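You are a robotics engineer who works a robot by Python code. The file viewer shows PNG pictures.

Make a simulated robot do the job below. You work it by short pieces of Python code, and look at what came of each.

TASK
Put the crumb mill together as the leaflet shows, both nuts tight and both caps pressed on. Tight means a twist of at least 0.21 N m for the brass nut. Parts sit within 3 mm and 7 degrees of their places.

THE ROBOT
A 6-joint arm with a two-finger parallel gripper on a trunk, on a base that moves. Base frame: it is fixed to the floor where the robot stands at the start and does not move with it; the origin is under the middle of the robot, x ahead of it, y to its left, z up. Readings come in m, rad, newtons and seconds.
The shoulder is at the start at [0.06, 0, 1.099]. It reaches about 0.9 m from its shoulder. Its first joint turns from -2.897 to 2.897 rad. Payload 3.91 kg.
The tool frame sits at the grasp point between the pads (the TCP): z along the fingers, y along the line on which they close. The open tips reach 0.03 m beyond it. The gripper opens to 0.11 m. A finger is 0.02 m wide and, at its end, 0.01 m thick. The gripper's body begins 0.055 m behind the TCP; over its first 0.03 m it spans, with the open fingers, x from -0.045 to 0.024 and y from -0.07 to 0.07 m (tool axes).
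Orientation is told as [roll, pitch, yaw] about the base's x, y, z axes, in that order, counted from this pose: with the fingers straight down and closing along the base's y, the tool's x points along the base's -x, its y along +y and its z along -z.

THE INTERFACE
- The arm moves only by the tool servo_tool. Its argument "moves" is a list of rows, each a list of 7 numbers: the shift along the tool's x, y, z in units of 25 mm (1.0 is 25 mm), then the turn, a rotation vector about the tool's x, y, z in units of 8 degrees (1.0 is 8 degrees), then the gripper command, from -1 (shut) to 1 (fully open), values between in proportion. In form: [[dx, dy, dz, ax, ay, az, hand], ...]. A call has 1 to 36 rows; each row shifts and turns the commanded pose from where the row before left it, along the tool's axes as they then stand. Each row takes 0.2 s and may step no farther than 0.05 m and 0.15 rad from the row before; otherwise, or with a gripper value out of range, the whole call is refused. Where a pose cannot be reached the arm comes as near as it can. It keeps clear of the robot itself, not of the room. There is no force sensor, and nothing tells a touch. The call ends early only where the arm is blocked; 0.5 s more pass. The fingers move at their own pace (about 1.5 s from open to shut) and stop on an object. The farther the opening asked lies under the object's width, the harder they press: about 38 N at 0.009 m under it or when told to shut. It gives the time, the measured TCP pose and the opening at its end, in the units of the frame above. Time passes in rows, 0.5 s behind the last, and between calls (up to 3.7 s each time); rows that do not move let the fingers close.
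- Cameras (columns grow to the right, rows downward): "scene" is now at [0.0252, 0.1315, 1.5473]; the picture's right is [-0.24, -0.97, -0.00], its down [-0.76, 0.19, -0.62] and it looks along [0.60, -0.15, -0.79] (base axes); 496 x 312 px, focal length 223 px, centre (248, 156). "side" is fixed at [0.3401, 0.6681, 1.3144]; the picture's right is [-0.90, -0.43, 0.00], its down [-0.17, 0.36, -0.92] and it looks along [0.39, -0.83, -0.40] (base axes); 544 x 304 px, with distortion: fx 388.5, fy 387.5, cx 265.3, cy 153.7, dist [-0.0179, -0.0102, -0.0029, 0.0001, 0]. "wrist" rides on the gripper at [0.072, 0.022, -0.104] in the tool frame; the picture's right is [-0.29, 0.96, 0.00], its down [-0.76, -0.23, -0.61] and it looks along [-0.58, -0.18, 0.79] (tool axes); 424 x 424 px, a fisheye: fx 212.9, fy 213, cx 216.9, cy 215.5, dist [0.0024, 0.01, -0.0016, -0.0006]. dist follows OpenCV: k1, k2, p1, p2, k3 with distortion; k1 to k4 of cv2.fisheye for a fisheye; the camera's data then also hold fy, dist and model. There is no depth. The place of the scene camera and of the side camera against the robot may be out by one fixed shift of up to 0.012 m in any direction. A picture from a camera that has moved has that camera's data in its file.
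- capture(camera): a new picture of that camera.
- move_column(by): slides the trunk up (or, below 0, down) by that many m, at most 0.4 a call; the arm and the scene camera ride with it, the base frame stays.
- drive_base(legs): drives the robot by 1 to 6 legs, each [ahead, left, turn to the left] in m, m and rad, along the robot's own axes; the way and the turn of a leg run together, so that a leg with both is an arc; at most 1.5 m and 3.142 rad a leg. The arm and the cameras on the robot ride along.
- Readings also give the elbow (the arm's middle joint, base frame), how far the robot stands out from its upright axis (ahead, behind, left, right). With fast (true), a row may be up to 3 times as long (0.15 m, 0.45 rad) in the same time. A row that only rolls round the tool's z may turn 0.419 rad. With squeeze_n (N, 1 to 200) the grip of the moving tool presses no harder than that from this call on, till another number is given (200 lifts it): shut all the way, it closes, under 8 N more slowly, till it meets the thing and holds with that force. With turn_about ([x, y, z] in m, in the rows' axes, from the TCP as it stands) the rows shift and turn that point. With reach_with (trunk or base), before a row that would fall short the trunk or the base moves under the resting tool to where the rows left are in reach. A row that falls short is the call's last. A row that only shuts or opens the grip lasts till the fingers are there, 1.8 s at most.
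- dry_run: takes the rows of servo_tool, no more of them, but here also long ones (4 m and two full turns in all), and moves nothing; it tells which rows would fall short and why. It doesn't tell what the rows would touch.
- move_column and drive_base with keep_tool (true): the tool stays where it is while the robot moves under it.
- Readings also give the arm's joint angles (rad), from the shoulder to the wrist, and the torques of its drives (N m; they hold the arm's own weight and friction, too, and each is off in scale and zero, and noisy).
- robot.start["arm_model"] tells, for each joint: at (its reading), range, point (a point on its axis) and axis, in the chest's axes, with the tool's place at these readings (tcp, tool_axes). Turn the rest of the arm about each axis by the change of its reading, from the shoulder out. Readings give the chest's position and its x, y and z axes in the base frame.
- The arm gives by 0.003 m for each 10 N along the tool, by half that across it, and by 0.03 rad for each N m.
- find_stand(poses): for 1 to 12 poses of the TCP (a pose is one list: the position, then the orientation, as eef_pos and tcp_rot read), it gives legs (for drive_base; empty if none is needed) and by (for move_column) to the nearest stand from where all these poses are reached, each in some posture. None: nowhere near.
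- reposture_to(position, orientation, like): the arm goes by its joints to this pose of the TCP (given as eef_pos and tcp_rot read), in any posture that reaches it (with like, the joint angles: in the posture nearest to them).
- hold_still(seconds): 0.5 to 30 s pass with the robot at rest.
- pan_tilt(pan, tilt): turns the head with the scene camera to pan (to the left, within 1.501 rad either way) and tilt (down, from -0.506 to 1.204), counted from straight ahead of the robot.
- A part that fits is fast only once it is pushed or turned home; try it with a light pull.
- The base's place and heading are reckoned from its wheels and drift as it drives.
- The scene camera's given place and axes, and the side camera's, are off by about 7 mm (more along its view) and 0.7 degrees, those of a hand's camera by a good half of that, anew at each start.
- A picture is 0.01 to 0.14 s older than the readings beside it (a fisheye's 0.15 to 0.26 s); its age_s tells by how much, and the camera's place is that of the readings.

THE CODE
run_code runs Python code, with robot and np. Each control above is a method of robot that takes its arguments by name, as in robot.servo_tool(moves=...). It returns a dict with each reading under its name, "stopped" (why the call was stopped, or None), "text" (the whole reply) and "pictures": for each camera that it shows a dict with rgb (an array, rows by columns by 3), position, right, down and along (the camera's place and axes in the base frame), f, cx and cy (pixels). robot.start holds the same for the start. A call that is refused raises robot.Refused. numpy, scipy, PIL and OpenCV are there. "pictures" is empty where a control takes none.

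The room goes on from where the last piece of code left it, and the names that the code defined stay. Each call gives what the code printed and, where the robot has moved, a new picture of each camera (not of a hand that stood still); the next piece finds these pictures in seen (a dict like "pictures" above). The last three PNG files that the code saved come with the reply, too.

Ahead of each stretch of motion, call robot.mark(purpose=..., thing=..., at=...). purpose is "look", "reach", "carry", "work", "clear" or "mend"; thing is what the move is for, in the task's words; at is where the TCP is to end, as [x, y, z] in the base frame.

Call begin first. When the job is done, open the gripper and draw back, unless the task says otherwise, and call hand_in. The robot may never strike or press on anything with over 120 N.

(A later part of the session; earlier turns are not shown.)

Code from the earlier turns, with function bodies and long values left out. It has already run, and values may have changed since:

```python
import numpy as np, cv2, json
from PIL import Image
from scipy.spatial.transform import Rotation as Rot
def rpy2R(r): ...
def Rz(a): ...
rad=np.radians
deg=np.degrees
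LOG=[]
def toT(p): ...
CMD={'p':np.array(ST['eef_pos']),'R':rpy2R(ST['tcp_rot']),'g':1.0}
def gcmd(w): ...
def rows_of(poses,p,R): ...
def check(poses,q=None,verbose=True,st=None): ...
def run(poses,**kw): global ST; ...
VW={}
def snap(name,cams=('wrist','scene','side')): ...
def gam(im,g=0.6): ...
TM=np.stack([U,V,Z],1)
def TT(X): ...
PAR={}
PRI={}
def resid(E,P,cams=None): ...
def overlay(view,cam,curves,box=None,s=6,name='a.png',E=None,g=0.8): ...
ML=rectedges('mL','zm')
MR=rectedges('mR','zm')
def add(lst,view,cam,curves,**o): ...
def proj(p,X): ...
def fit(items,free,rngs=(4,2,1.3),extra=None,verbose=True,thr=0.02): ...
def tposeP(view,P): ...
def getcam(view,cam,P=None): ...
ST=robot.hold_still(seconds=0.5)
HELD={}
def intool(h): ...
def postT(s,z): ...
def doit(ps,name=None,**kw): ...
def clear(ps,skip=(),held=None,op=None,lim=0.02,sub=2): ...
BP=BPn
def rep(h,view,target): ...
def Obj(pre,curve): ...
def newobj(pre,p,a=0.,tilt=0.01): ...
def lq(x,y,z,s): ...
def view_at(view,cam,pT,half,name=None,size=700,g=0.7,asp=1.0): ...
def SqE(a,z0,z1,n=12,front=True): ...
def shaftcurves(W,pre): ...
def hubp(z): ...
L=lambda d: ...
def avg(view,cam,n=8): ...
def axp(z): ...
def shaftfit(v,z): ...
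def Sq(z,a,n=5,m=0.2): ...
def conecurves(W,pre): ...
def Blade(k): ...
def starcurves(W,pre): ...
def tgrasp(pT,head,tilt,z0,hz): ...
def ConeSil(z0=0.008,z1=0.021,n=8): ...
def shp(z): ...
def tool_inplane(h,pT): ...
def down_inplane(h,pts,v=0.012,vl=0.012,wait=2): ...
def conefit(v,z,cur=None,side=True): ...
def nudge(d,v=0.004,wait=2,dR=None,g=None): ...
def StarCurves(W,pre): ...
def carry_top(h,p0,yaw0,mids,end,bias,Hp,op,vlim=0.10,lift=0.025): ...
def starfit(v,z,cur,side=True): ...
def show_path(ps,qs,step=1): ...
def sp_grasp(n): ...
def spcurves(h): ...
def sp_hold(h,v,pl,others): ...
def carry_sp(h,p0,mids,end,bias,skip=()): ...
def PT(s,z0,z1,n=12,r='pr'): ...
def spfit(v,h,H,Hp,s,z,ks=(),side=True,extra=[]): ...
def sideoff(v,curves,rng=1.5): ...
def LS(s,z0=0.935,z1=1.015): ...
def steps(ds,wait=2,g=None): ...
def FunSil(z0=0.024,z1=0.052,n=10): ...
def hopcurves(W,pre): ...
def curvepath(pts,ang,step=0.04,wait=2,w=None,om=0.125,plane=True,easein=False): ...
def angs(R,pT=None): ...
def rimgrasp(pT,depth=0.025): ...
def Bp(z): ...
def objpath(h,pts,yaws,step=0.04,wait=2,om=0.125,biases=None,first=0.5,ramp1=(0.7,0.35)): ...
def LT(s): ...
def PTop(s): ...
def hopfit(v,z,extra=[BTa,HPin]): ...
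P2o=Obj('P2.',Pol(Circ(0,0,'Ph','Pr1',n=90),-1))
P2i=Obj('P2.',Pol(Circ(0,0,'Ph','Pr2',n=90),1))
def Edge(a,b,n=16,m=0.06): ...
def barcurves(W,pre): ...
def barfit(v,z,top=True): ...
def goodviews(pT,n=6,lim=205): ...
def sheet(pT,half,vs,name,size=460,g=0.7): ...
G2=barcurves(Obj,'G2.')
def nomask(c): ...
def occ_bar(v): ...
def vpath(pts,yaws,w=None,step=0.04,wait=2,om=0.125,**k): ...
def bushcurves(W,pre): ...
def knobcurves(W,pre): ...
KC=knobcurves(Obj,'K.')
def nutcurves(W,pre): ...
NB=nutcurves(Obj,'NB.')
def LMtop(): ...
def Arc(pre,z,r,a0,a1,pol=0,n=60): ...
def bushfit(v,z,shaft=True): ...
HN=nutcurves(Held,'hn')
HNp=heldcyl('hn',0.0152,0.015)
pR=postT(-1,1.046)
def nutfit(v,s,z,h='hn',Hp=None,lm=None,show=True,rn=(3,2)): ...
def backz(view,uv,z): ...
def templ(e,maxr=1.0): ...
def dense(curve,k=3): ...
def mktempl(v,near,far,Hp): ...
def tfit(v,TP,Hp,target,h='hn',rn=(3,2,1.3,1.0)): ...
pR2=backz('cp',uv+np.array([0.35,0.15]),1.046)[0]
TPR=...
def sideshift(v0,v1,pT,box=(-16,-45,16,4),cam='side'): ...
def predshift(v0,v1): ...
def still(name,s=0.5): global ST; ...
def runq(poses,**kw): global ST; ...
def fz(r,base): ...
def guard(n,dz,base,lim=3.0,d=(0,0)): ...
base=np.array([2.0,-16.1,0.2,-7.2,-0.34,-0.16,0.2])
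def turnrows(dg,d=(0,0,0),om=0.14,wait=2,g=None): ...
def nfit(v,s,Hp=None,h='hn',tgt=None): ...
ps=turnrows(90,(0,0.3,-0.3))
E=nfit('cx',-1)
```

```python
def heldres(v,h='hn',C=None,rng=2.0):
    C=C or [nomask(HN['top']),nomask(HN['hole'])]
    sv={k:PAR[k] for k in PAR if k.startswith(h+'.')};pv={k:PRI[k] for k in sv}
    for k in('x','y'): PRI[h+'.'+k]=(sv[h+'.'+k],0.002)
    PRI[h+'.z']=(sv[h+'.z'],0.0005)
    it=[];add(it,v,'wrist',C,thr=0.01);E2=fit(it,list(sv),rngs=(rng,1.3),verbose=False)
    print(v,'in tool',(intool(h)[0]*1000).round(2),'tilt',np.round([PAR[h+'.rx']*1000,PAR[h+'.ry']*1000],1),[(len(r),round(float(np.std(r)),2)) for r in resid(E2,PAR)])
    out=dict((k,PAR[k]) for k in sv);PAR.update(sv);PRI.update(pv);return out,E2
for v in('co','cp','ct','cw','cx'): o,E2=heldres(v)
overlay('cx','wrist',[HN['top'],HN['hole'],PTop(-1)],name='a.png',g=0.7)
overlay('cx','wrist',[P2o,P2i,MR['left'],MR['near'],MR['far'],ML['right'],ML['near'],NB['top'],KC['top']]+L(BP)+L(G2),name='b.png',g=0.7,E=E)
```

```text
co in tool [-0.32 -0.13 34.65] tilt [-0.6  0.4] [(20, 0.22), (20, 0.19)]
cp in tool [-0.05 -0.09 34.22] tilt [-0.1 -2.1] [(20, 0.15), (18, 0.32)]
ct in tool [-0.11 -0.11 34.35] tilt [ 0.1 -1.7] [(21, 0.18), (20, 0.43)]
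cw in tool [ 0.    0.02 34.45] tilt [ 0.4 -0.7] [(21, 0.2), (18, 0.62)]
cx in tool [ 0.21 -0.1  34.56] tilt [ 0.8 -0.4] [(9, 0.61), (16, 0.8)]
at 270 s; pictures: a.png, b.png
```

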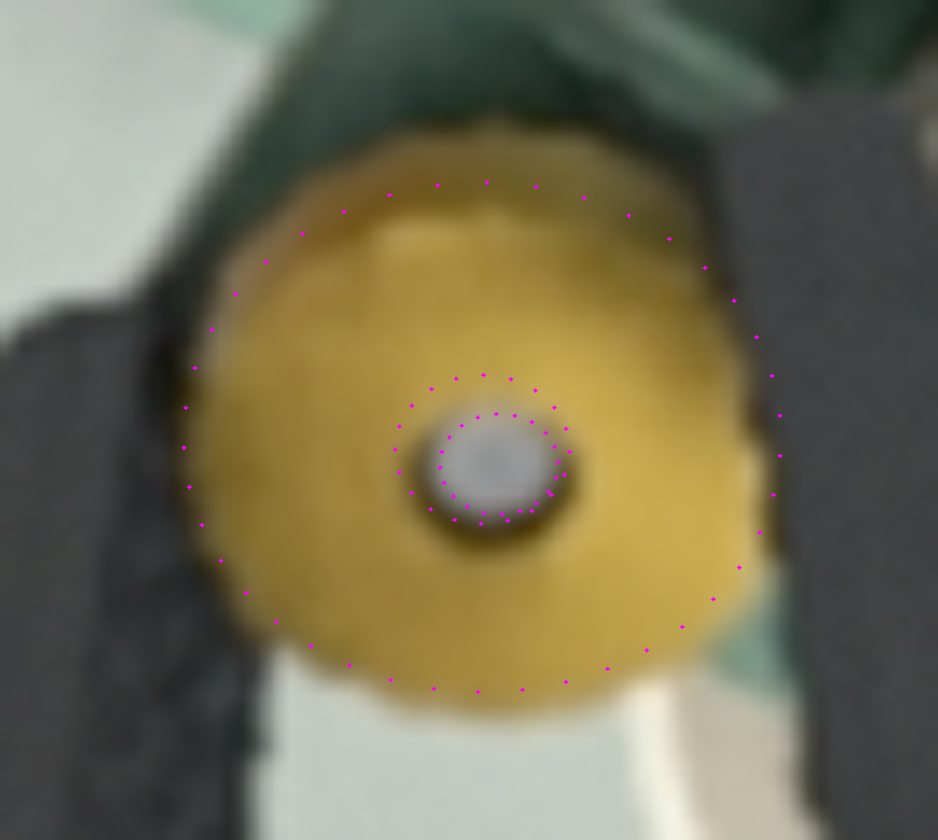

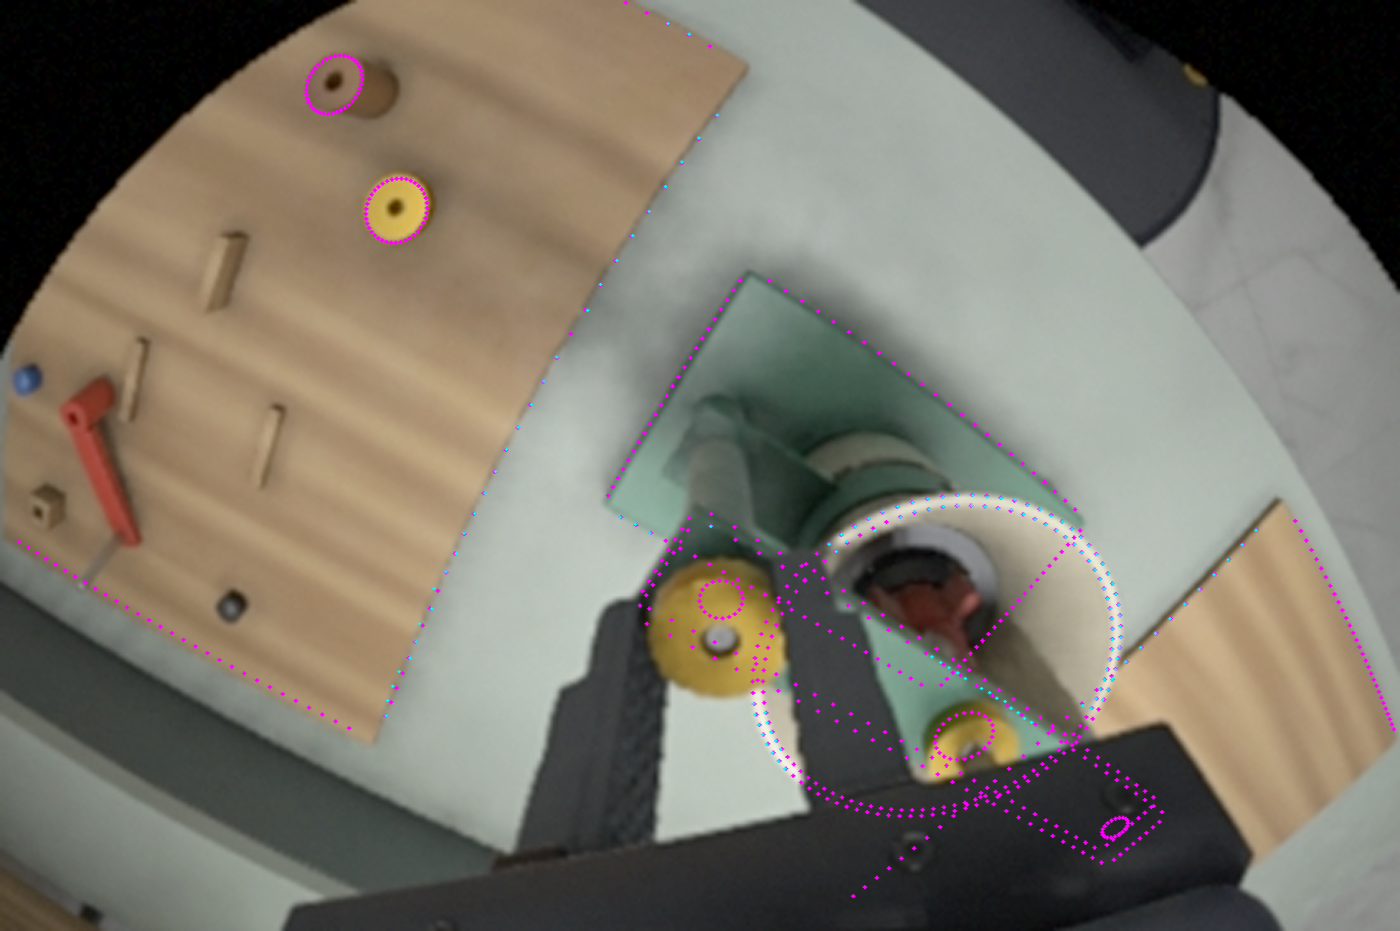

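```python
def reheld(v,h,C,init=None,rngs=(3,2,1.3),sz=0.0004):
    ks=[h+'.'+k for k in('x','y','z','rx','ry','rz')]
    if init is not None:
        Rn,pn=HELD[h];d=Rn.T@(np.array(init)-pn)
        for k,x in zip(ks,d): PAR[k]=x
    for k,s in zip(ks,(0.002,0.002,sz)): PRI[k]=(PAR[k],s)
    it=[];add(it,v,'wrist',C,thr=0.01);E2=fit(it,ks,rngs=rngs,verbose=False)
    print(v,'in tool',(intool(h)[0]*1000).round(2),[(len(r),round(float(np.std(r)),2)) for r in resid(E2,PAR)]);return E2
E2=reheld('cx','hn',[nomask(HN['top']),nomask(HN['hole'])],init=[-0.0019,0,0.0343],rngs=(2,1.3))
rep('hn','cx',postT(-1,1.029))
overlay('cx','wrist',[HN['top'],HN['hole'],PTop(-1)],name='a.png',g=0.7,E=E2)
```

```text
cx in tool [-2.02 -0.05 34.04] [(18, 0.26), (20, 0.28)]
hn - place mm [-0.26 -0.41  4.96] axis [-0.0014 -0.0083  1.    ] yaw 50.1
at 270 s; pictures: a.png
```

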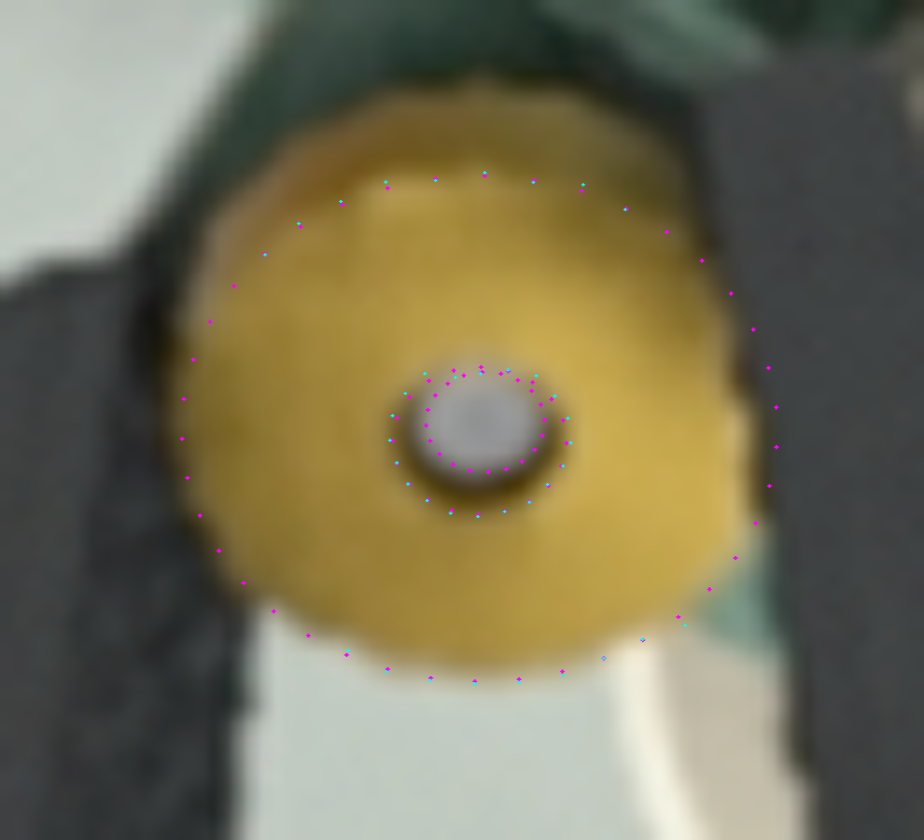

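```python
def screw(dg,dz,h='hn',om=0.14,wait=0,d=(0,0)):
    po=intool(h)[0]*np.array([1,1,0]);n=int(np.ceil(abs(rad(dg))/om));C=CMD['p']+CMD['R']@po;out=[]
    for i in range(1,n+1):
        R=CMD['R']@Rz(rad(dg)*i/n);out.append((C-R@po+TM@np.array([d[0],d[1],-dz])/1000*i/n,R,CMD['g']))
    return out+[out[-1]]*wait
def srep(r): print(r['time'],'J7 %.2f'%r['joint angles'][6],'open',r['opening'],'cmd',(toT(CMD['p'])*1000).round(1),'read',(toT(r['eef_pos'])*1000).round(1),'F %.1f'%fz(r,base),r['joint torques'],'yawerr %.2f'%deg(Rot.from_matrix(rpy2R(r['tcp_rot'])@CMD['R'].T).as_rotvec())[2])
ps=screw(225,1.0);qs=check(ps);clear(ps,op=0.029,skip=('postR',),lim=0.02)
for k in range(3):
    r=runq(screw(75,0.35,wait=2 if k==2 else 0));srep(r)
    if r['stopped'] or abs(r['joint torques'][6]-0.22)>0.3: break
snap('cy');E=nfit('cy',-1)
E2=reheld('cy','hn',[nomask(HN['top']),nomask(HN['hole'])]);rep('hn','cy',postT(-1,1.029))
overlay('cy','wrist',[HN['top'],HN['hole'],PTop(-1)],name='a.png',g=0.7,E=E2)
view_at('cy','side',pR+[0,0,0.0],0.03,'b.png',size=600)
```

```text
rows 29 worst ik err 0.0000 q end [0.26 0.6  0.   1.32 0.   1.21 2.79] min [ 0.26  0.59  0.    1.32  0.    1.21 -1.01] max [0.27 0.6  0.   1.34 0.01 1.21 2.79] max dq 0.14
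 clear mm: {'fing-topbar': (8.4, 28), 'fing-lspR': (16.5, 28)}
272.6 J7 0.17 open 0.0272 cmd [  14.7  -82.9 1065.8] read [  13.2  -86.8 1066. ] F 5.5 [-0.04, -15.28, 0.28, -4.55, 0.2, 0.54, 0.29] yawerr 0.08
274.9 J7 1.48 open 0.0272 cmd [  16.9  -81.8 1065.5] read [  15.6  -87.2 1066.6] F 1.7 [-0.46, -15.84, 0.18, -6.39, 0.83, 0.16, 0.27] yawerr 0.13
277.3 J7 2.79 open 0.0272 cmd [  18.5  -83.7 1065.1] read [  16.8  -86.8 1065.2] F -0.5 [-0.66, -16.2, -0.09, -7.44, 0.91, -0.37, 0.23] yawerr 0.07
cy.du=0.89(0.12)  cy.dv=-1.82(0.13)  cy.dz=1.76(0.13)  cy.ru=-1.37(0.66)  cy.rv=-7.99(0.90)  cy.rz=6.89(0.73)
 res [(48, 0.11, 0.19), (48, 0.13, 0.17), (22, -0.23, 0.19), (30, -0.08, 0.22), (20, -0.16, 0.25), (24, -0.65, 0.24), (53, -0.2, 0.2), (31, 0.15, 0.36)]
 bias cy [-0.37 -3.9   2.59] [-0.35 -0.13  0.36]
hn - place mm [-0.29 -0.72  4.67] axis [-0.0006  0.0072  1.    ] yaw -174.78
cy in tool [-2.02  0.09 33.85] [(18, 0.23), (20, 0.6)]
hn - place mm [-0.29 -0.86  4.86] axis [-0.0008  0.0065  1.    ] yaw -174.78
at 277 s; pictures: scene, wrist, side, a.png, b.png
```

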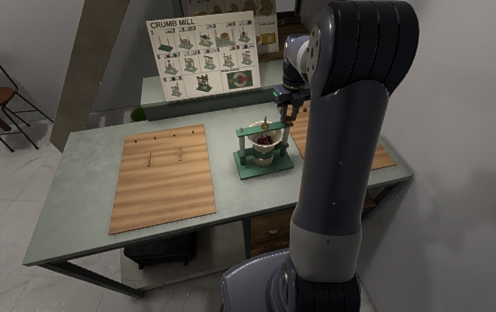

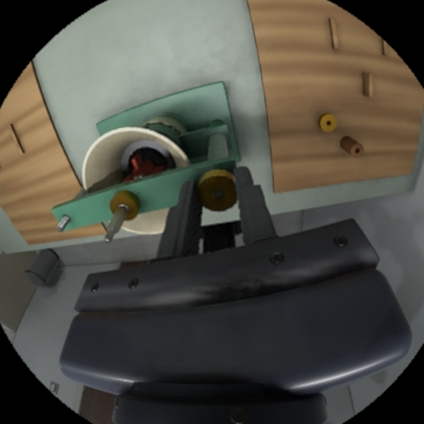

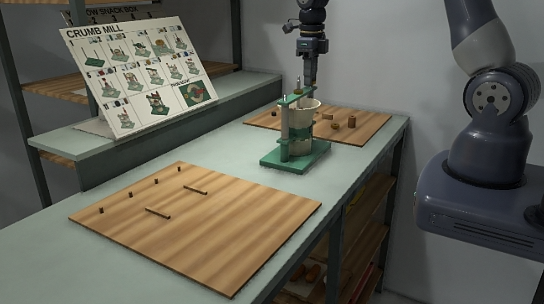

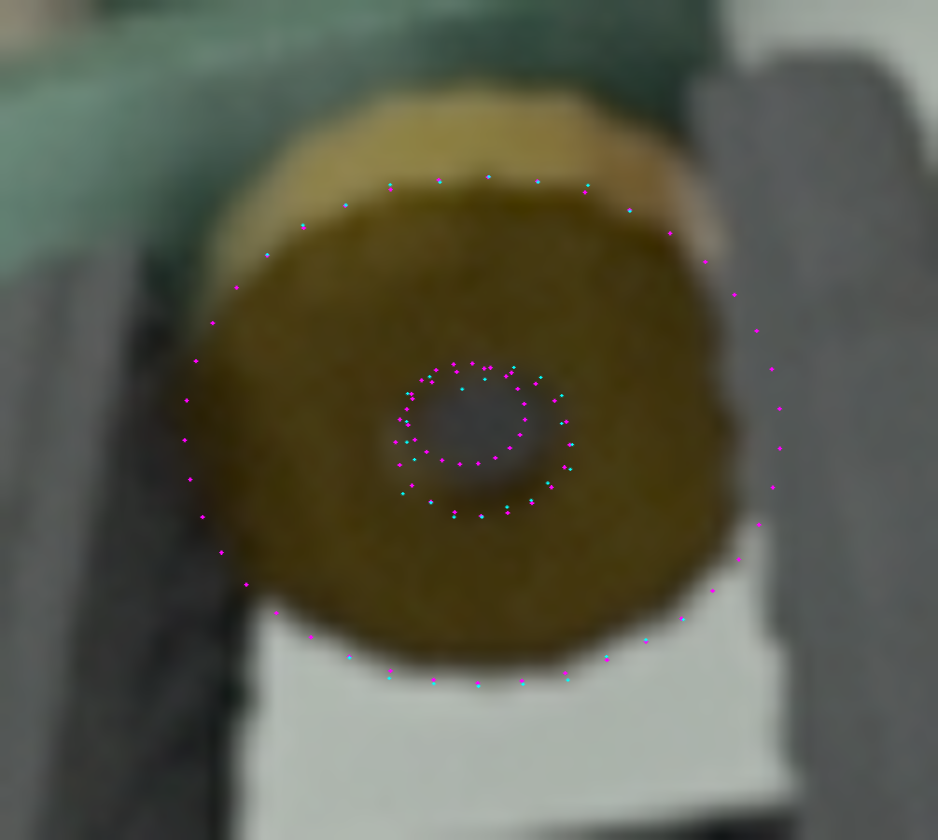

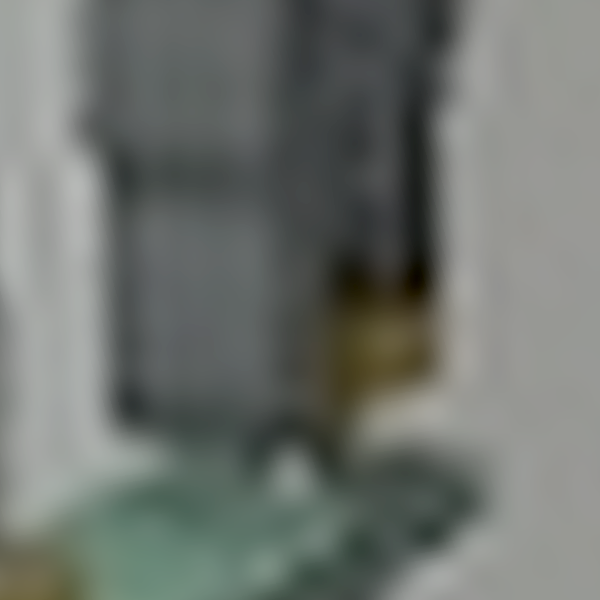

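```python
pw=pR+[0,0,0.23]
ims=[view_at(v,'side',pR+[0,0,0.13],0.17,size=700,asp=0.5) for v in('cv','cw','cx','cy')];Image.fromarray(np.concatenate(ims,1)).save('a.png')
print(proj(getcam('cw','side'),TT(pw[None])))
for a,b in(('ct','cu'),('cu','cv'),('cv','cw'),('cw','cx'),('cw','cy')):
    print(a,b,sideshift(a,b,pw,box=(-18,-12,18,10)),predshift(a,b),((toT(VW[b]['st']['eef_pos'])-toT(VW[a]['st']['eef_pos']))*1000).round(1))
overlay('cy','wrist',[P2o,P2i,MR['left'],MR['near'],MR['far'],ML['right'],ML['near'],NB['top'],KC['top'],PTop(1)]+L(BP)+L(G2),name='b.png',g=0.7,E=E)
```

```text
[[313.701   -7.2141]]
ct cu (array([0.36, 1.  ]), array([1.03, 2.83])) [0.42 1.11] [-1.8 -0.6 -2.4]
cu cv (array([-0.14,  1.  ]), array([-0.41,  2.83])) [-0.17  1.12] [ 1.  -0.3 -4.1]
cv cw (array([1.11, 1.  ]), array([3.13, 2.83])) [-0.24  2.63] [-0.   1.3 -6.1]
cw cx (array([-0.1 ,  0.55]), array([-0.27,  1.56])) [0.67 0.11] [-1.2 -1.5 -1.1]
cw cy (array([-1.3 ,  0.98]), array([-3.69,  2.77])) [-0.55  0.2 ] [ 1.3 -0.7 -3.2]
at 277 s; pictures: a.png, b.png
```

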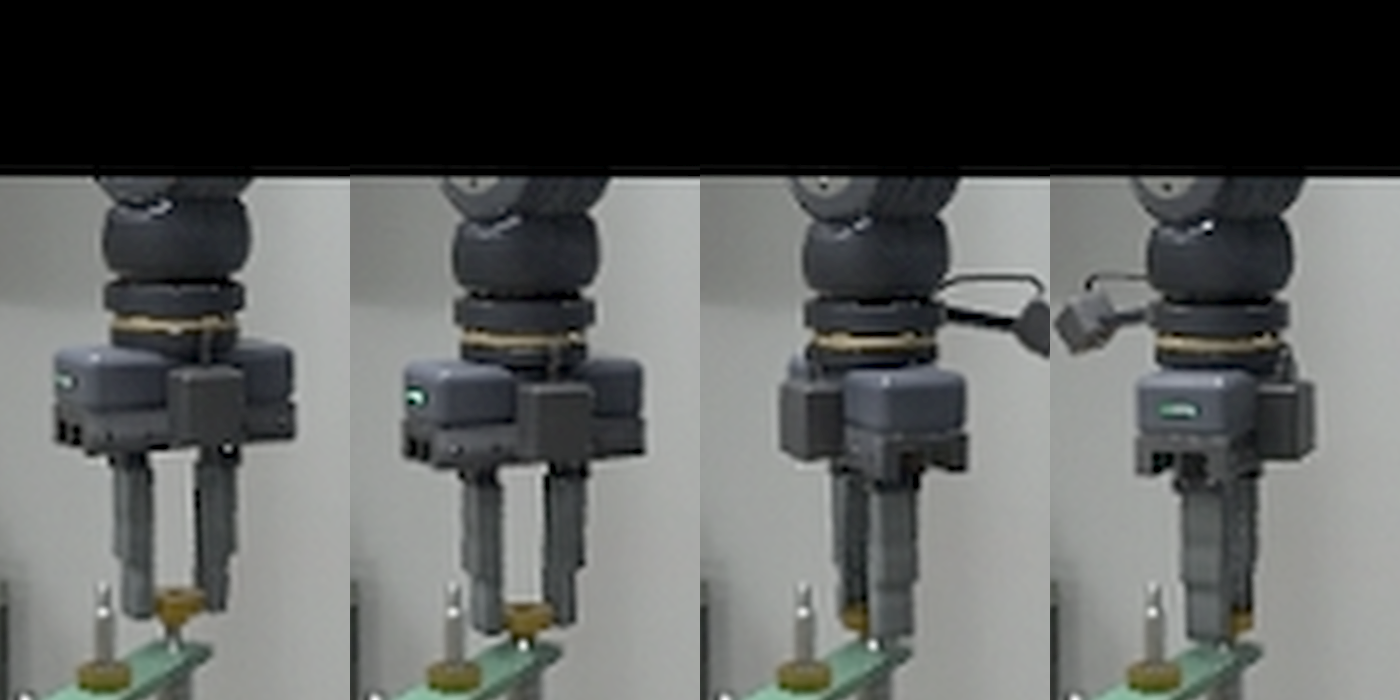

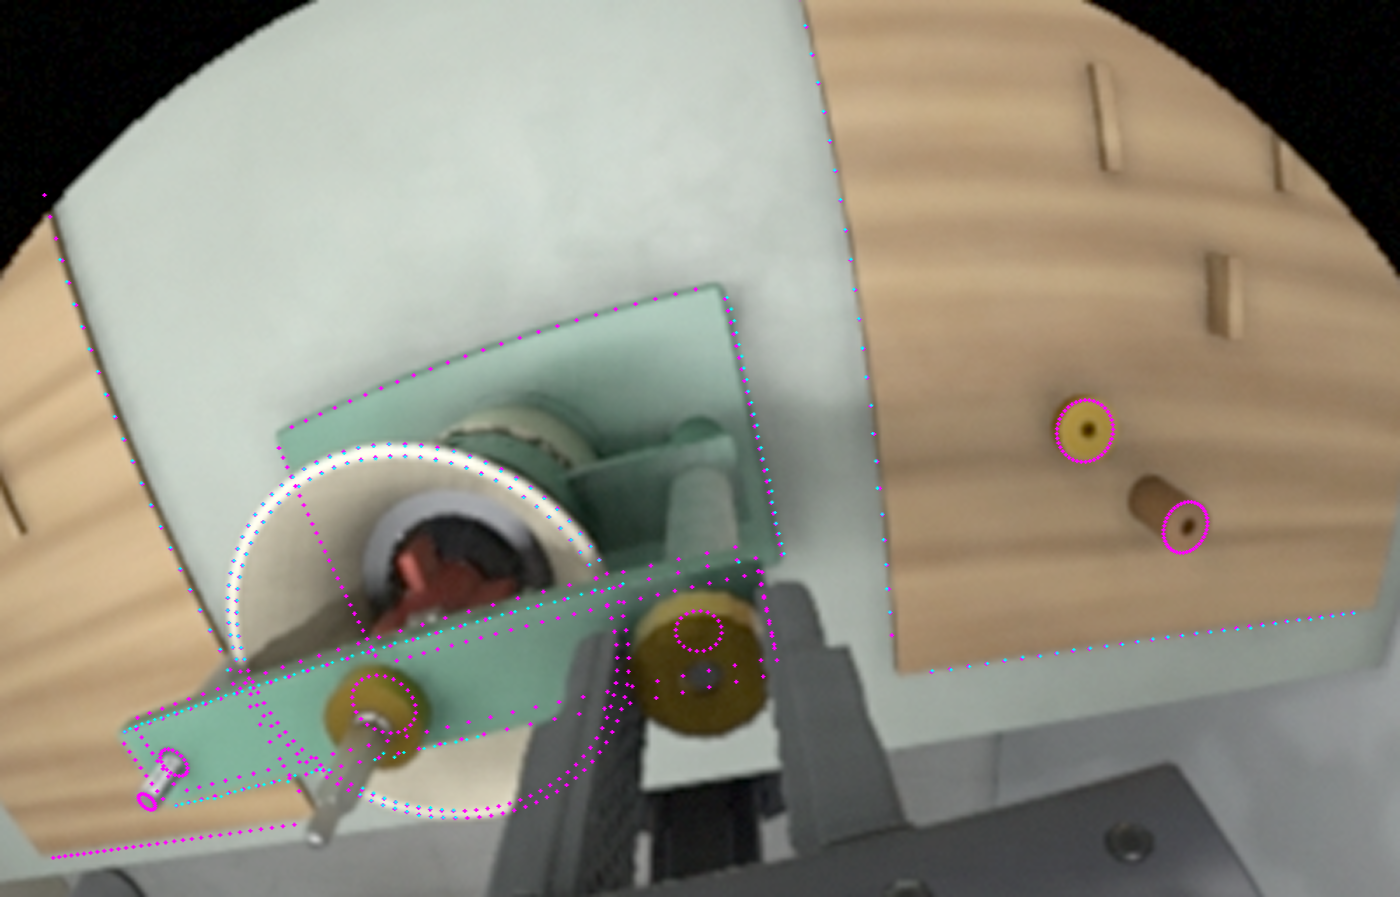

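```python
pw=pR+[0,0,0.17];print(proj(getcam('cw','side'),TT(pw[None])))
def linkshift(a,b,s=-1):
    pw=postT(s,1.046+0.17);c=getcam(a,'side');u=proj(c,TT(pw[None]))[0]
    return sideshift(a,b,pw,box=(-15,int(4-u[1]),15,int(20-u[1])))[1]
for a,b in(('ct','cu'),('cu','cv'),('cw','cv'),('cw','cx'),('cw','cy')):
    print(a,b,linkshift(a,b),predshift(a,b)*2.85,((toT(VW[b]['st']['eef_pos'])-toT(VW[a]['st']['eef_pos']))*1000).round(1))
ims=[]
for v in('cw','cx','cy'):
    im=VW[v]['wrist']['rgb'][178:204,205:231].astype(float);im=(im-im.min())/(np.percentile(im,99)-im.min());ims.append(cv2.resize((np.clip(im,0,1)**0.8*255).astype(np.uint8),None,fx=18,fy=18,interpolation=cv2.INTER_CUBIC))
Image.fromarray(np.concatenate(ims,1)).save('a.png')
```

```text
[[312.8159  17.0829]]
ct cu [1.17 4.34] [1.197  3.1635] [-1.8 -0.6 -2.4]
cu cv [-0.45  2.94] [-0.4845  3.192 ] [ 1.  -0.3 -4.1]
cw cv [ 0.62 -8.55] [ 0.684  -7.4955] [ 0.  -1.3  6.1]
cw cx [0.04 1.46] [1.9095 0.3135] [-1.2 -1.5 -1.1]
cw cy [-3.34  2.23] [-1.5675  0.57  ] [ 1.3 -0.7 -3.2]
at 277 s; pictures: a.png
```

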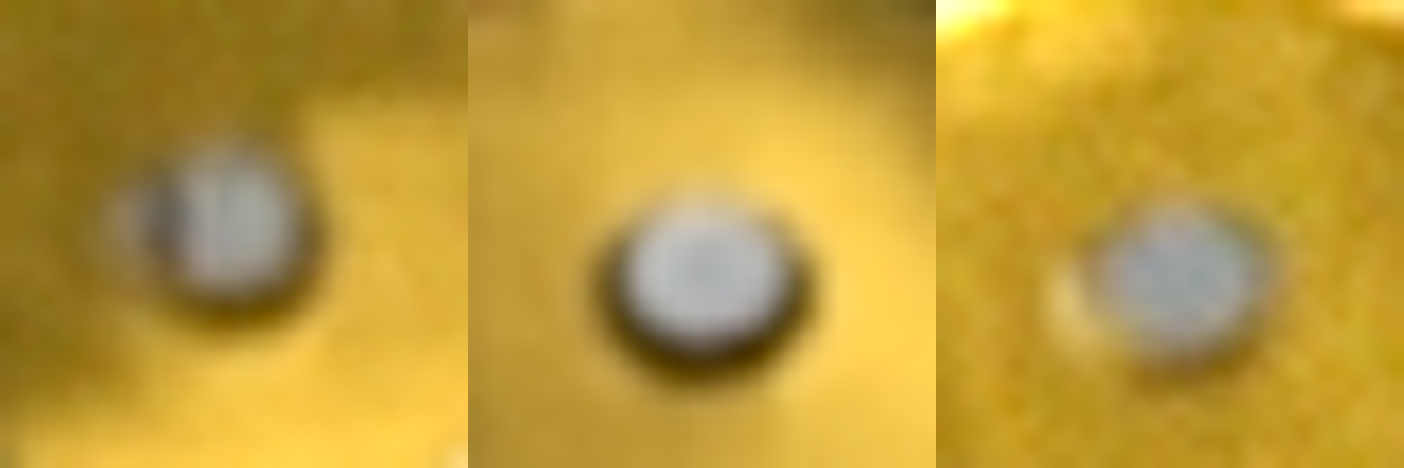

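```python
def roll(dg,rate=0.4,g=None,wait=0,ramp=True):
    "pure turn about the tool's z (clockwise from above if positive)"
    a=abs(rad(dg));n=int(np.ceil(a/rate+(0.9 if ramp else 0)));v=np.ones(n)
    if ramp and n>2: v[0]=0.6;v[-1]=0.5
    cs=np.cumsum(v)/v.sum()*rad(dg);out=[(CMD['p'],CMD['R']@Rz(x),CMD['g'] if g is None else g) for x in cs]
    return out+[out[-1]]*wait
_ro=rows_of
def rows_of(poses,p,R):
    return [[0. if abs(x)<1e-9 else x for x in r] for r in _ro(poses,p,R)]
g1=gcmd(0.042)
p1=CMD['p']+TM@np.array([-0.0032,-0.0009,-0.0003])
ps=[(CMD['p'],CMD['R'],g1),(p1,CMD['R']@Rz(-0.12),g1)]
sv=dict(CMD);CMD.update(p=p1,R=ps[-1][1],g=g1);ps+=roll(-(deg(2.79+2.86)-deg(0.12)),wait=2);CMD.update(sv)
qs=check(ps);clear(ps,op=0.042,skip=('postR',),lim=0.02)
run(ps);snap('cz')
E=tfit('cz',TPR,np.array([0,0,0.0])+HNp,pR2);p,R=tposeP('cz',PAR);print('post in tool',(R.T@(pR2-p)*1000).round(2),'tool z',R[:,2].round(4),p)
view_at('cz','side',pR+[0,0,0.0],0.03,'b.png',size=600)
view_at('cz','wrist',pR+[0,0,0.0],0.025,'c.png',size=600)
```

```text
rows 19 worst ik err 0.0000 q end [ 0.26  0.6   0.    1.33  0.    1.21 -2.86] min [ 0.26  0.6   0.    1.31  0.    1.21 -2.86] max [0.26 0.61 0.   1.33 0.   1.22 2.79] max dq 0.39
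 clear mm: {'fing-topbar': (8.9, 3), 'fing-lspR': (18.6, 7)}
t 281.5 open 0.0424 stopped None q [0.265, 0.597, 0.0, 1.33, 0.002, 1.208, -2.866] tau [1.64, -16.48, 0.24, -7.07, -0.4, -0.15, 0.21]
 err(T) mm [ 0.2 -2.1  0.9] rot deg [-0.18 -0.06  0.19] T [ 0.0155 -0.0867  1.0657]
cz.du=-1.33(0.06)  cz.dv=-0.37(0.07)  cz.dz=0.58(0.13)  cz.ru=-0.75(0.39)  cz.rv=-3.94(0.44)  cz.rz=-1.37(0.39)
 res [(34, -0.02, 0.35), (35, -0.13, 0.35), (24, -0.15, 0.17), (20, 0.03, 0.21), (40, 0.0, 0.11), (18, 0.06, 0.2), (5, 0.09, 0.19), (17, 0.21, 0.17), (13, 0.01, 0.19), (4, 0.01, 0.13), (5, 0.04, 0.29)]
 bias cz [ 0.52 -2.14  1.51] [-0.22 -0.36  0.16]
hn - place mm [ -1.9    1.36 -13.53] axis [-0.0039  0.0001  1.    ] yaw 148.74
post in tool [ 0.44  0.21 20.34] tool z [ 0.0108 -0.0008 -0.9999] [ 0.0158 -0.0867  1.0663]
at 282 s; pictures: scene, wrist, side, b.png, c.png
```

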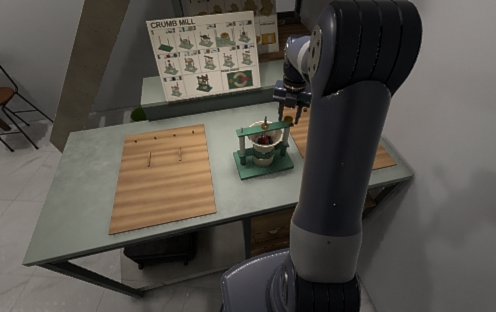

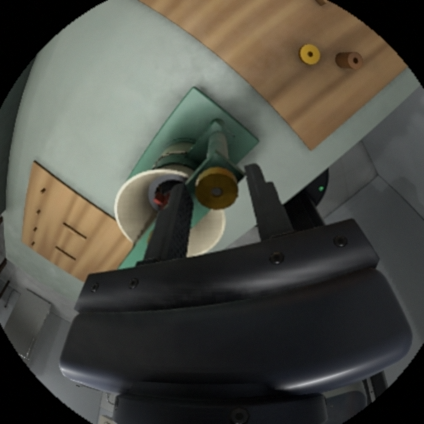

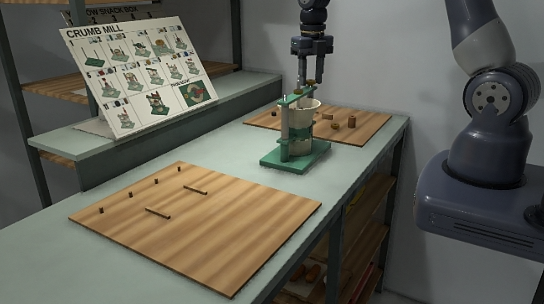

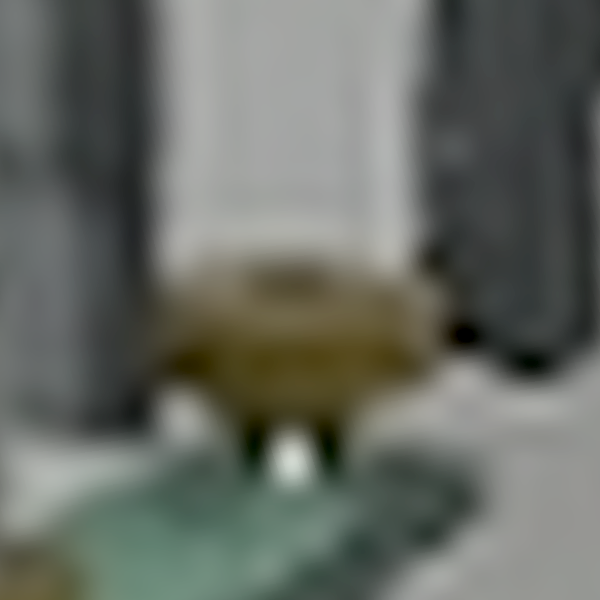

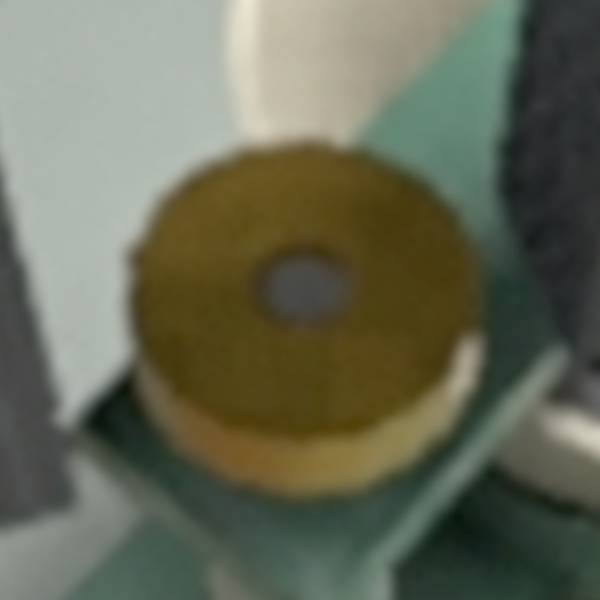

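```python
newobj('N1.',[pR2[0],pR2[1],1.033]);N1=nutcurves(Obj,'N1.')
def nutz(v,pre,C,uv,z0=None):
    VW[v].pop('occ_wrist',None)
    PRI[pre+'u']=(uv[0],0.0002);PRI[pre+'v']=(uv[1],0.0002);PRI[pre+'z']=(PAR[pre+'z'] if z0 is None else z0,0.005)
    if z0 is not None: PAR[pre+'z']=z0
    it=[];add(it,v,'wrist',[nomask(C['top'])],thr=0.01);return fit(it,[pre+k for k in'uvz'],rngs=(2.5,1.5,1.2))
for v in('cw','cz'): E2=nutz(v,'N1.',N1,pR2,1.0335)
overlay('cz','wrist',[N1['top'],N1['hole'],PTop(-1)],name='a.png',g=0.6,E=E2)
print(sideshift('cw','cz',pR,box=(-3,-3,4,5)))
ims=[]
for v in('cp','cw','cz'):
    c=getcam(v,'side');u=proj(c,TT(pR[None]))[0].round().astype(int);ims.append(cv2.resize(gam(c['rgb'][u[1]-8:u[1]+14,u[0]-10:u[0]+11],0.7),None,fx=22,fy=22,interpolation=cv2.INTER_NEAREST))
Image.fromarray(np.concatenate(ims,1)).save('b.png')
```

```text
N1.u=16.45(0.15)  N1.v=-87.12(0.16)  N1.z=1033.83(0.32)
 res px: {'cw:wr': (21, 0.16)}
N1.u=16.53(0.14)  N1.v=-86.94(0.15)  N1.z=1033.69(0.34)
 res px: {'cz:wr': (39, 0.27)}
(array([-0.06,  0.48]), array([-0.18,  1.38]))
at 282 s; pictures: a.png, b.png
```

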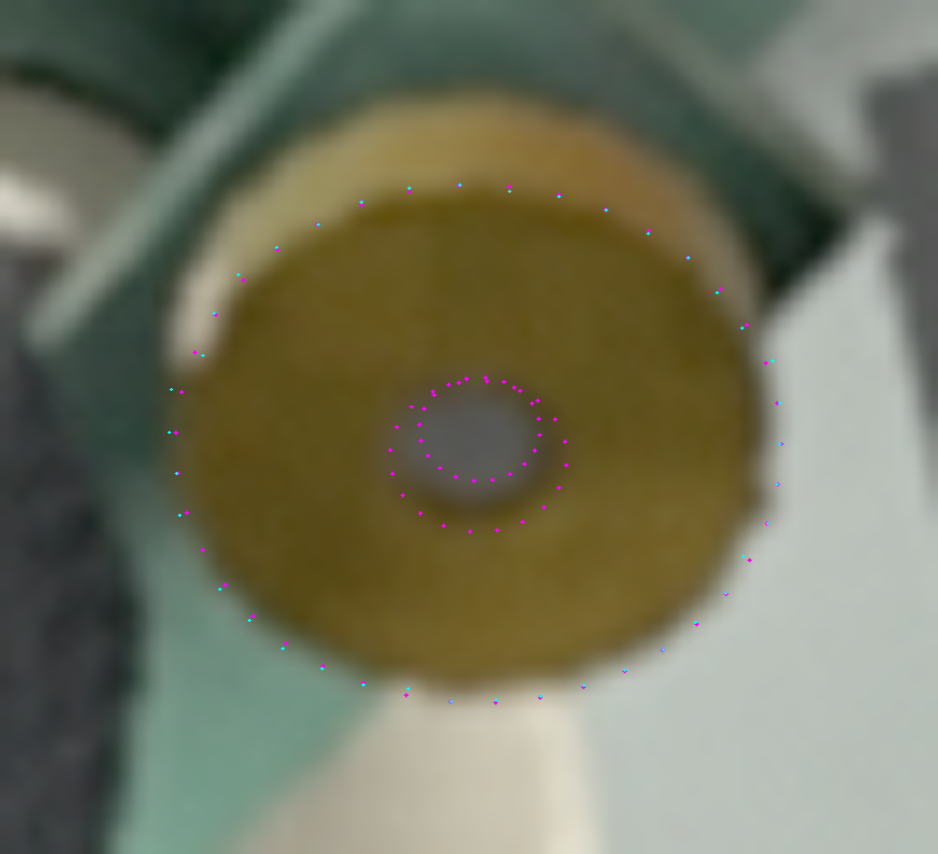

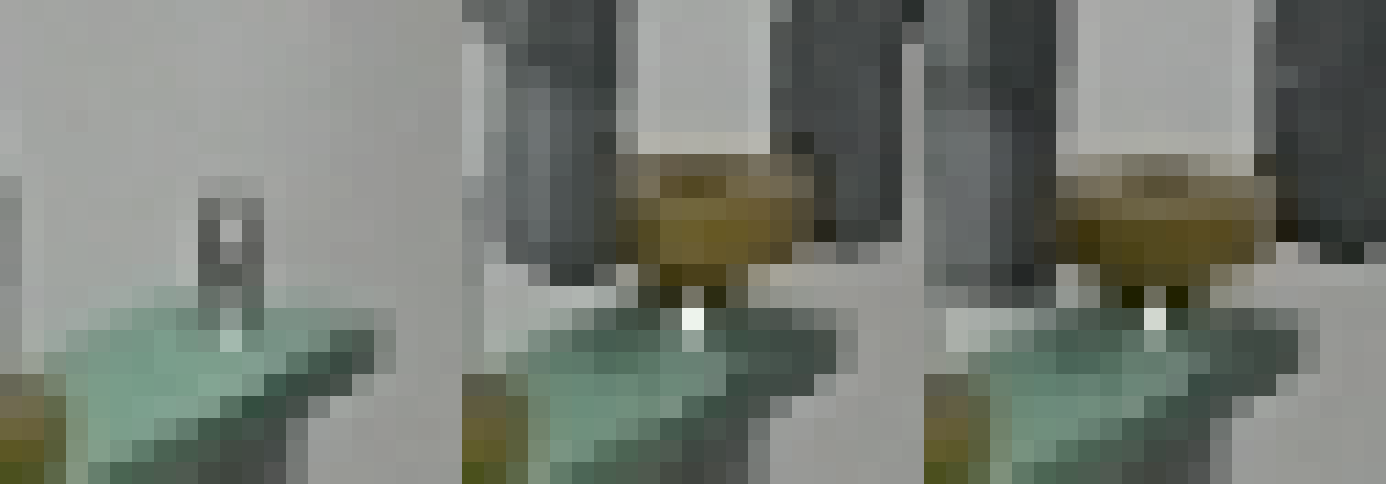

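```python
def stroke(dg,dz,rate=0.3,wait=0,first=0.14,end=False,d=(0,0)):
    "one row that also sinks, then pure rolls"
    p1=CMD['p']+TM@np.array([d[0],d[1],-dz])/1000;a=rad(dg)-first;n=int(np.ceil(a/rate+(0.5 if end else 0)));v=np.ones(n)
    if end and n>1: v[-1]=0.5
    cs=first+np.r_[0,np.cumsum(v)/v.sum()*a]
    out=[(p1,CMD['R']@Rz(x),CMD['g']) for x in cs];return out+[out[-1]]*wait
r=runq([(CMD['p'],CMD['R'],-1)]);srep(r)
for k in range(3):
    r=runq(stroke(109,0.4,wait=2 if k==2 else 0,end=k==2));srep(r)
    if r['stopped'] or abs(r['joint torques'][6]-0.22)>0.25: break
snap('da');E=nfit('da',-1)
print(linkshift('cz','da'),linkshift('cy','da'))
E2=nutz('da','N1.',N1,pR2,1.0325)
overlay('da','wrist',[N1['top'],N1['hole'],PTop(-1)],name='a.png',g=0.6,E=E2)
view_at('da','side',pR+[0,0,0.0],0.03,'b.png',size=600)
```

```text
282.7 J7 -2.86 open 0.0288 cmd [  15.3  -84.6 1064.8] read [  15.6  -87.  1065.5] F 0.2 [1.22, -16.78, 0.2, -6.53, -0.32, -0.13, 0.27] yawerr 0.13
284.5 J7 -0.96 open 0.0273 cmd [  15.3  -84.6 1064.4] read [  15.2  -87.2 1065.5] F -0.4 [0.41, -16.21, 0.42, -7.34, 0.5, -0.04, 0.26] yawerr -0.07
286.5 J7 0.95 open 0.0273 cmd [  15.3  -84.6 1064. ] read [  15.1  -87.3 1065.1] F 5.1 [0.12, -15.34, 0.17, -4.72, 0.49, 0.45, 0.22] yawerr -0.16
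288.5 J7 2.85 open 0.0273 cmd [  15.3  -84.6 1063.6] read [  14.5  -87.  1063.8] F 0.4 [0.26, -16.3, 0.13, -6.83, 0.45, 0.01, 0.22] yawerr -0.21
da.du=0.03(0.11)  da.dv=-2.11(0.09)  da.dz=2.10(0.13)  da.ru=0.11(0.55)  da.rv=-9.28(0.88)  da.rz=4.39(0.68)
 res [(46, 0.16, 0.16), (46, 0.12, 0.2), (23, -0.12, 0.18), (30, -0.04, 0.18), (21, -0.19, 0.19), (24, -0.54, 0.3), (53, -0.16, 0.28), (1, -0.19, 0.0), (30, 0.07, 0.44)]
 bias da [ 1.43 -3.4   2.76] [-0.34 -0.31  0.17]
hn - place mm [-1.6  -1.13  3.52] axis [-0.0037  0.006   1.    ] yaw -178.25
[-1.38  1.39] [1.98 1.38]
N1.u=16.22(0.18)  N1.v=-87.45(0.16)  N1.z=1032.50(0.34)
 res px: {'da:wr': (19, 0.44)}
at 289 s; pictures: scene, wrist, side, a.png, b.png
```

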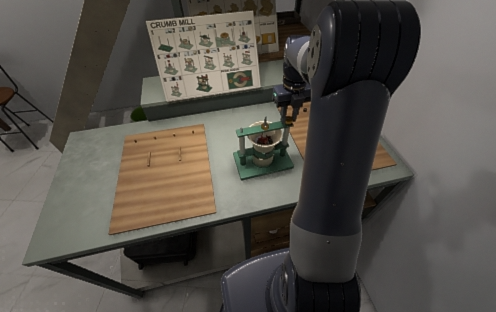

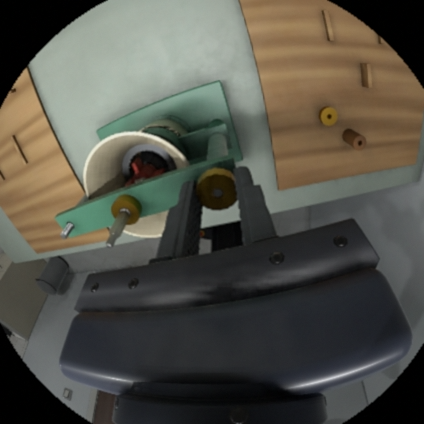

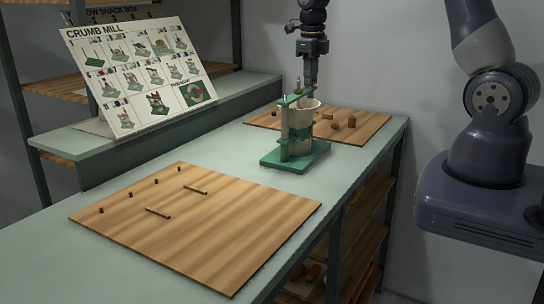

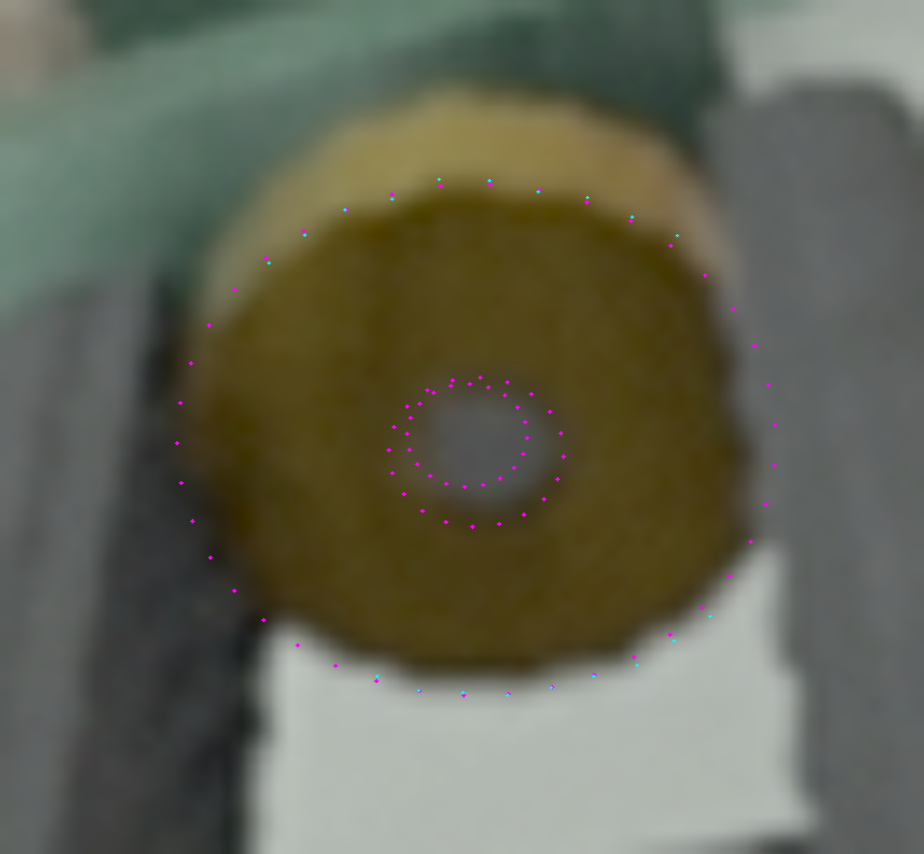

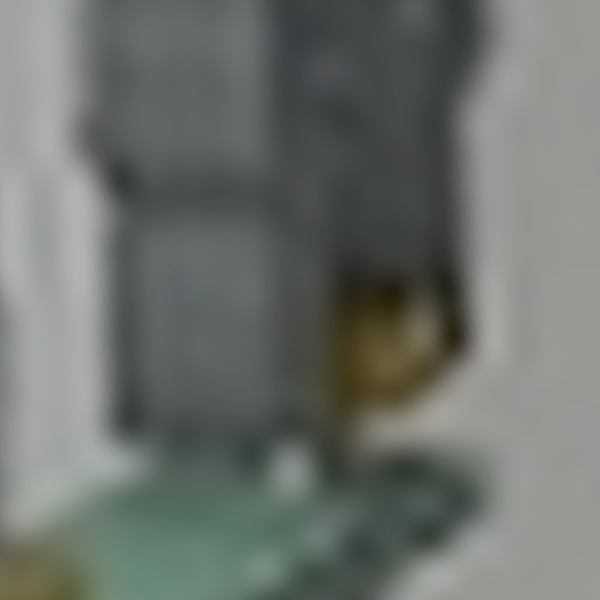

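```python
def rewind(d=(0,0,0),to=-2.86,w=0.040,wait=0):
    g1=gcmd(w);p1=CMD['p']+TM@np.array(d,float)/1000;j=ST['joint angles'][6]
    ps=[(CMD['p'],CMD['R'],g1),(p1,CMD['R']@Rz(-0.12),g1)]
    sv=dict(CMD);CMD.update(p=p1,R=ps[-1][1],g=g1);ps+=roll(-deg(j-to-0.12),wait=wait);CMD.update(sv);return ps
def cycle(nseg,dz=1.25,d=(0,0,0),name=None,lim=0.17,**kw):
    r=runq(rewind(d,wait=1));srep(r)
    if name: snap(name)
    r=runq([(CMD['p'],CMD['R'],-1)],**kw);srep(r)
    for k in range(nseg):
        r=runq(stroke(327/nseg,dz/nseg,wait=1 if k==nseg-1 else 0,end=k==nseg-1));srep(r)
        if r['stopped'] or abs(r['joint torques'][6]-0.24)>lim: return True
    return False
print(cycle(3,d=(0,-0.8,0),name='db'))
snap('dc')
E=tfit('db',TPR,HNp,pR2);E2=nutz('db','N1.',N1,pR2,1.0325)
overlay('db','wrist',[N1['top'],N1['hole'],PTop(-1)],name='a.png',g=0.6,E=E2)
E=nfit('dc',-1);E2=nutz('dc','N1.',N1,pR2,1.0315)
overlay('dc','wrist',[N1['top'],N1['hole'],PTop(-1)],name='b.png',g=0.6,E=E2)
ims=[]
for v in('cz','db','dc'):
    c=getcam(v,'side');u=proj(c,TT(pR[None]))[0].round().astype(int);ims.append(cv2.resize(gam(c['rgb'][u[1]-8:u[1]+14,u[0]-10:u[0]+11],0.7),None,fx=22,fy=22,interpolation=cv2.INTER_NEAREST))
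Image.fromarray(np.concatenate(ims,1)).save('c.png')
```

```text
292.8 J7 -2.87 open 0.0402 cmd [  15.3  -85.4 1063.6] read [  14.2  -87.1 1063.5] F -0.1 [1.51, -16.51, 0.07, -6.95, -0.3, -0.09, 0.24] yawerr 0.32
294.0 J7 -2.87 open 0.0289 cmd [  15.3  -85.4 1063.6] read [  14.9  -87.2 1063.8] F 2.5 [1.54, -15.28, -0.02, -6.31, -0.17, 0.02, 0.23] yawerr 0.32
295.8 J7 -0.96 open 0.0289 cmd [  15.3  -85.4 1063.2] read [  14.4  -87.2 1063.4] F 3.8 [1.31, -15.03, 0.19, -5.72, -0.12, -0.02, 0.18] yawerr 0.17
297.8 J7 0.94 open 0.0284 cmd [  15.3  -85.4 1062.8] read [  15.1  -86.4 1063.1] F -0.4 [1.12, -16.34, 0.15, -7.28, -0.29, -0.01, 0.16] yawerr 0.19
299.8 J7 2.85 open 0.0274 cmd [  15.3  -85.4 1062.4] read [  17.3  -87.7 1064.5] F 3.0 [2.09, -16.03, -0.08, -5.45, -0.28, 0.47, 0.24] yawerr -0.20
False
db.du=-0.27(0.07)  db.dv=-0.27(0.07)  db.dz=0.20(0.14)  db.ru=-2.87(0.39)  db.rv=-7.53(0.45)  db.rz=0.48(0.40)
 res [(34, 0.02, 0.44), (35, -0.25, 0.43), (24, -0.22, 0.18), (20, -0.06, 0.18), (40, -0.05, 0.14), (18, 0.04, 0.26), (5, 0.05, 0.14), (17, 0.12, 0.21), (13, -0.07, 0.25), (3, 0.05, 0.03), (4, 0.11, 0.09)]
 bias db [ 1.36 -1.31  1.42] [-0.4  -0.05  0.28]
hn - place mm [ -1.24   1.28 -14.81] axis [0.0015 0.0032 1.    ] yaw 149.01
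N1.u=16.52(0.15)  N1.v=-86.86(0.15)  N1.z=1032.68(0.35)
 res px: {'db:wr': (37, 0.48)}
dc.du=-3.19(0.14)  dc.dv=-0.72(0.09)  dc.dz=0.33(0.16)  dc.ru=7.75(0.64)  dc.rv=2.61(1.18)  dc.rz=6.11(0.84)
 res [(35, -0.18, 0.21), (36, -0.35, 0.37), (17, -0.05, 0.59), (4, -0.56, 0.53), (10, 0.25, 0.62), (13, 0.13, 0.69), (31, 0.29, 0.63), (1, -0.16, 0.0), (21, 0.06, 0.57)]
 bias dc [-0.72 -2.34  1.91] [0.04 0.04 0.16]
hn - place mm [-3.96 -0.66  1.43] axis [ 0.0024 -0.0005  1.    ] yaw -178.1
N1.u=16.23(0.18)  N1.v=-87.30(0.14)  N1.z=1031.50(0.32)
 res px: {'dc:wr': (13, 0.2)}
at 300 s; pictures: scene, wrist, side, a.png, b.png, c.png
```

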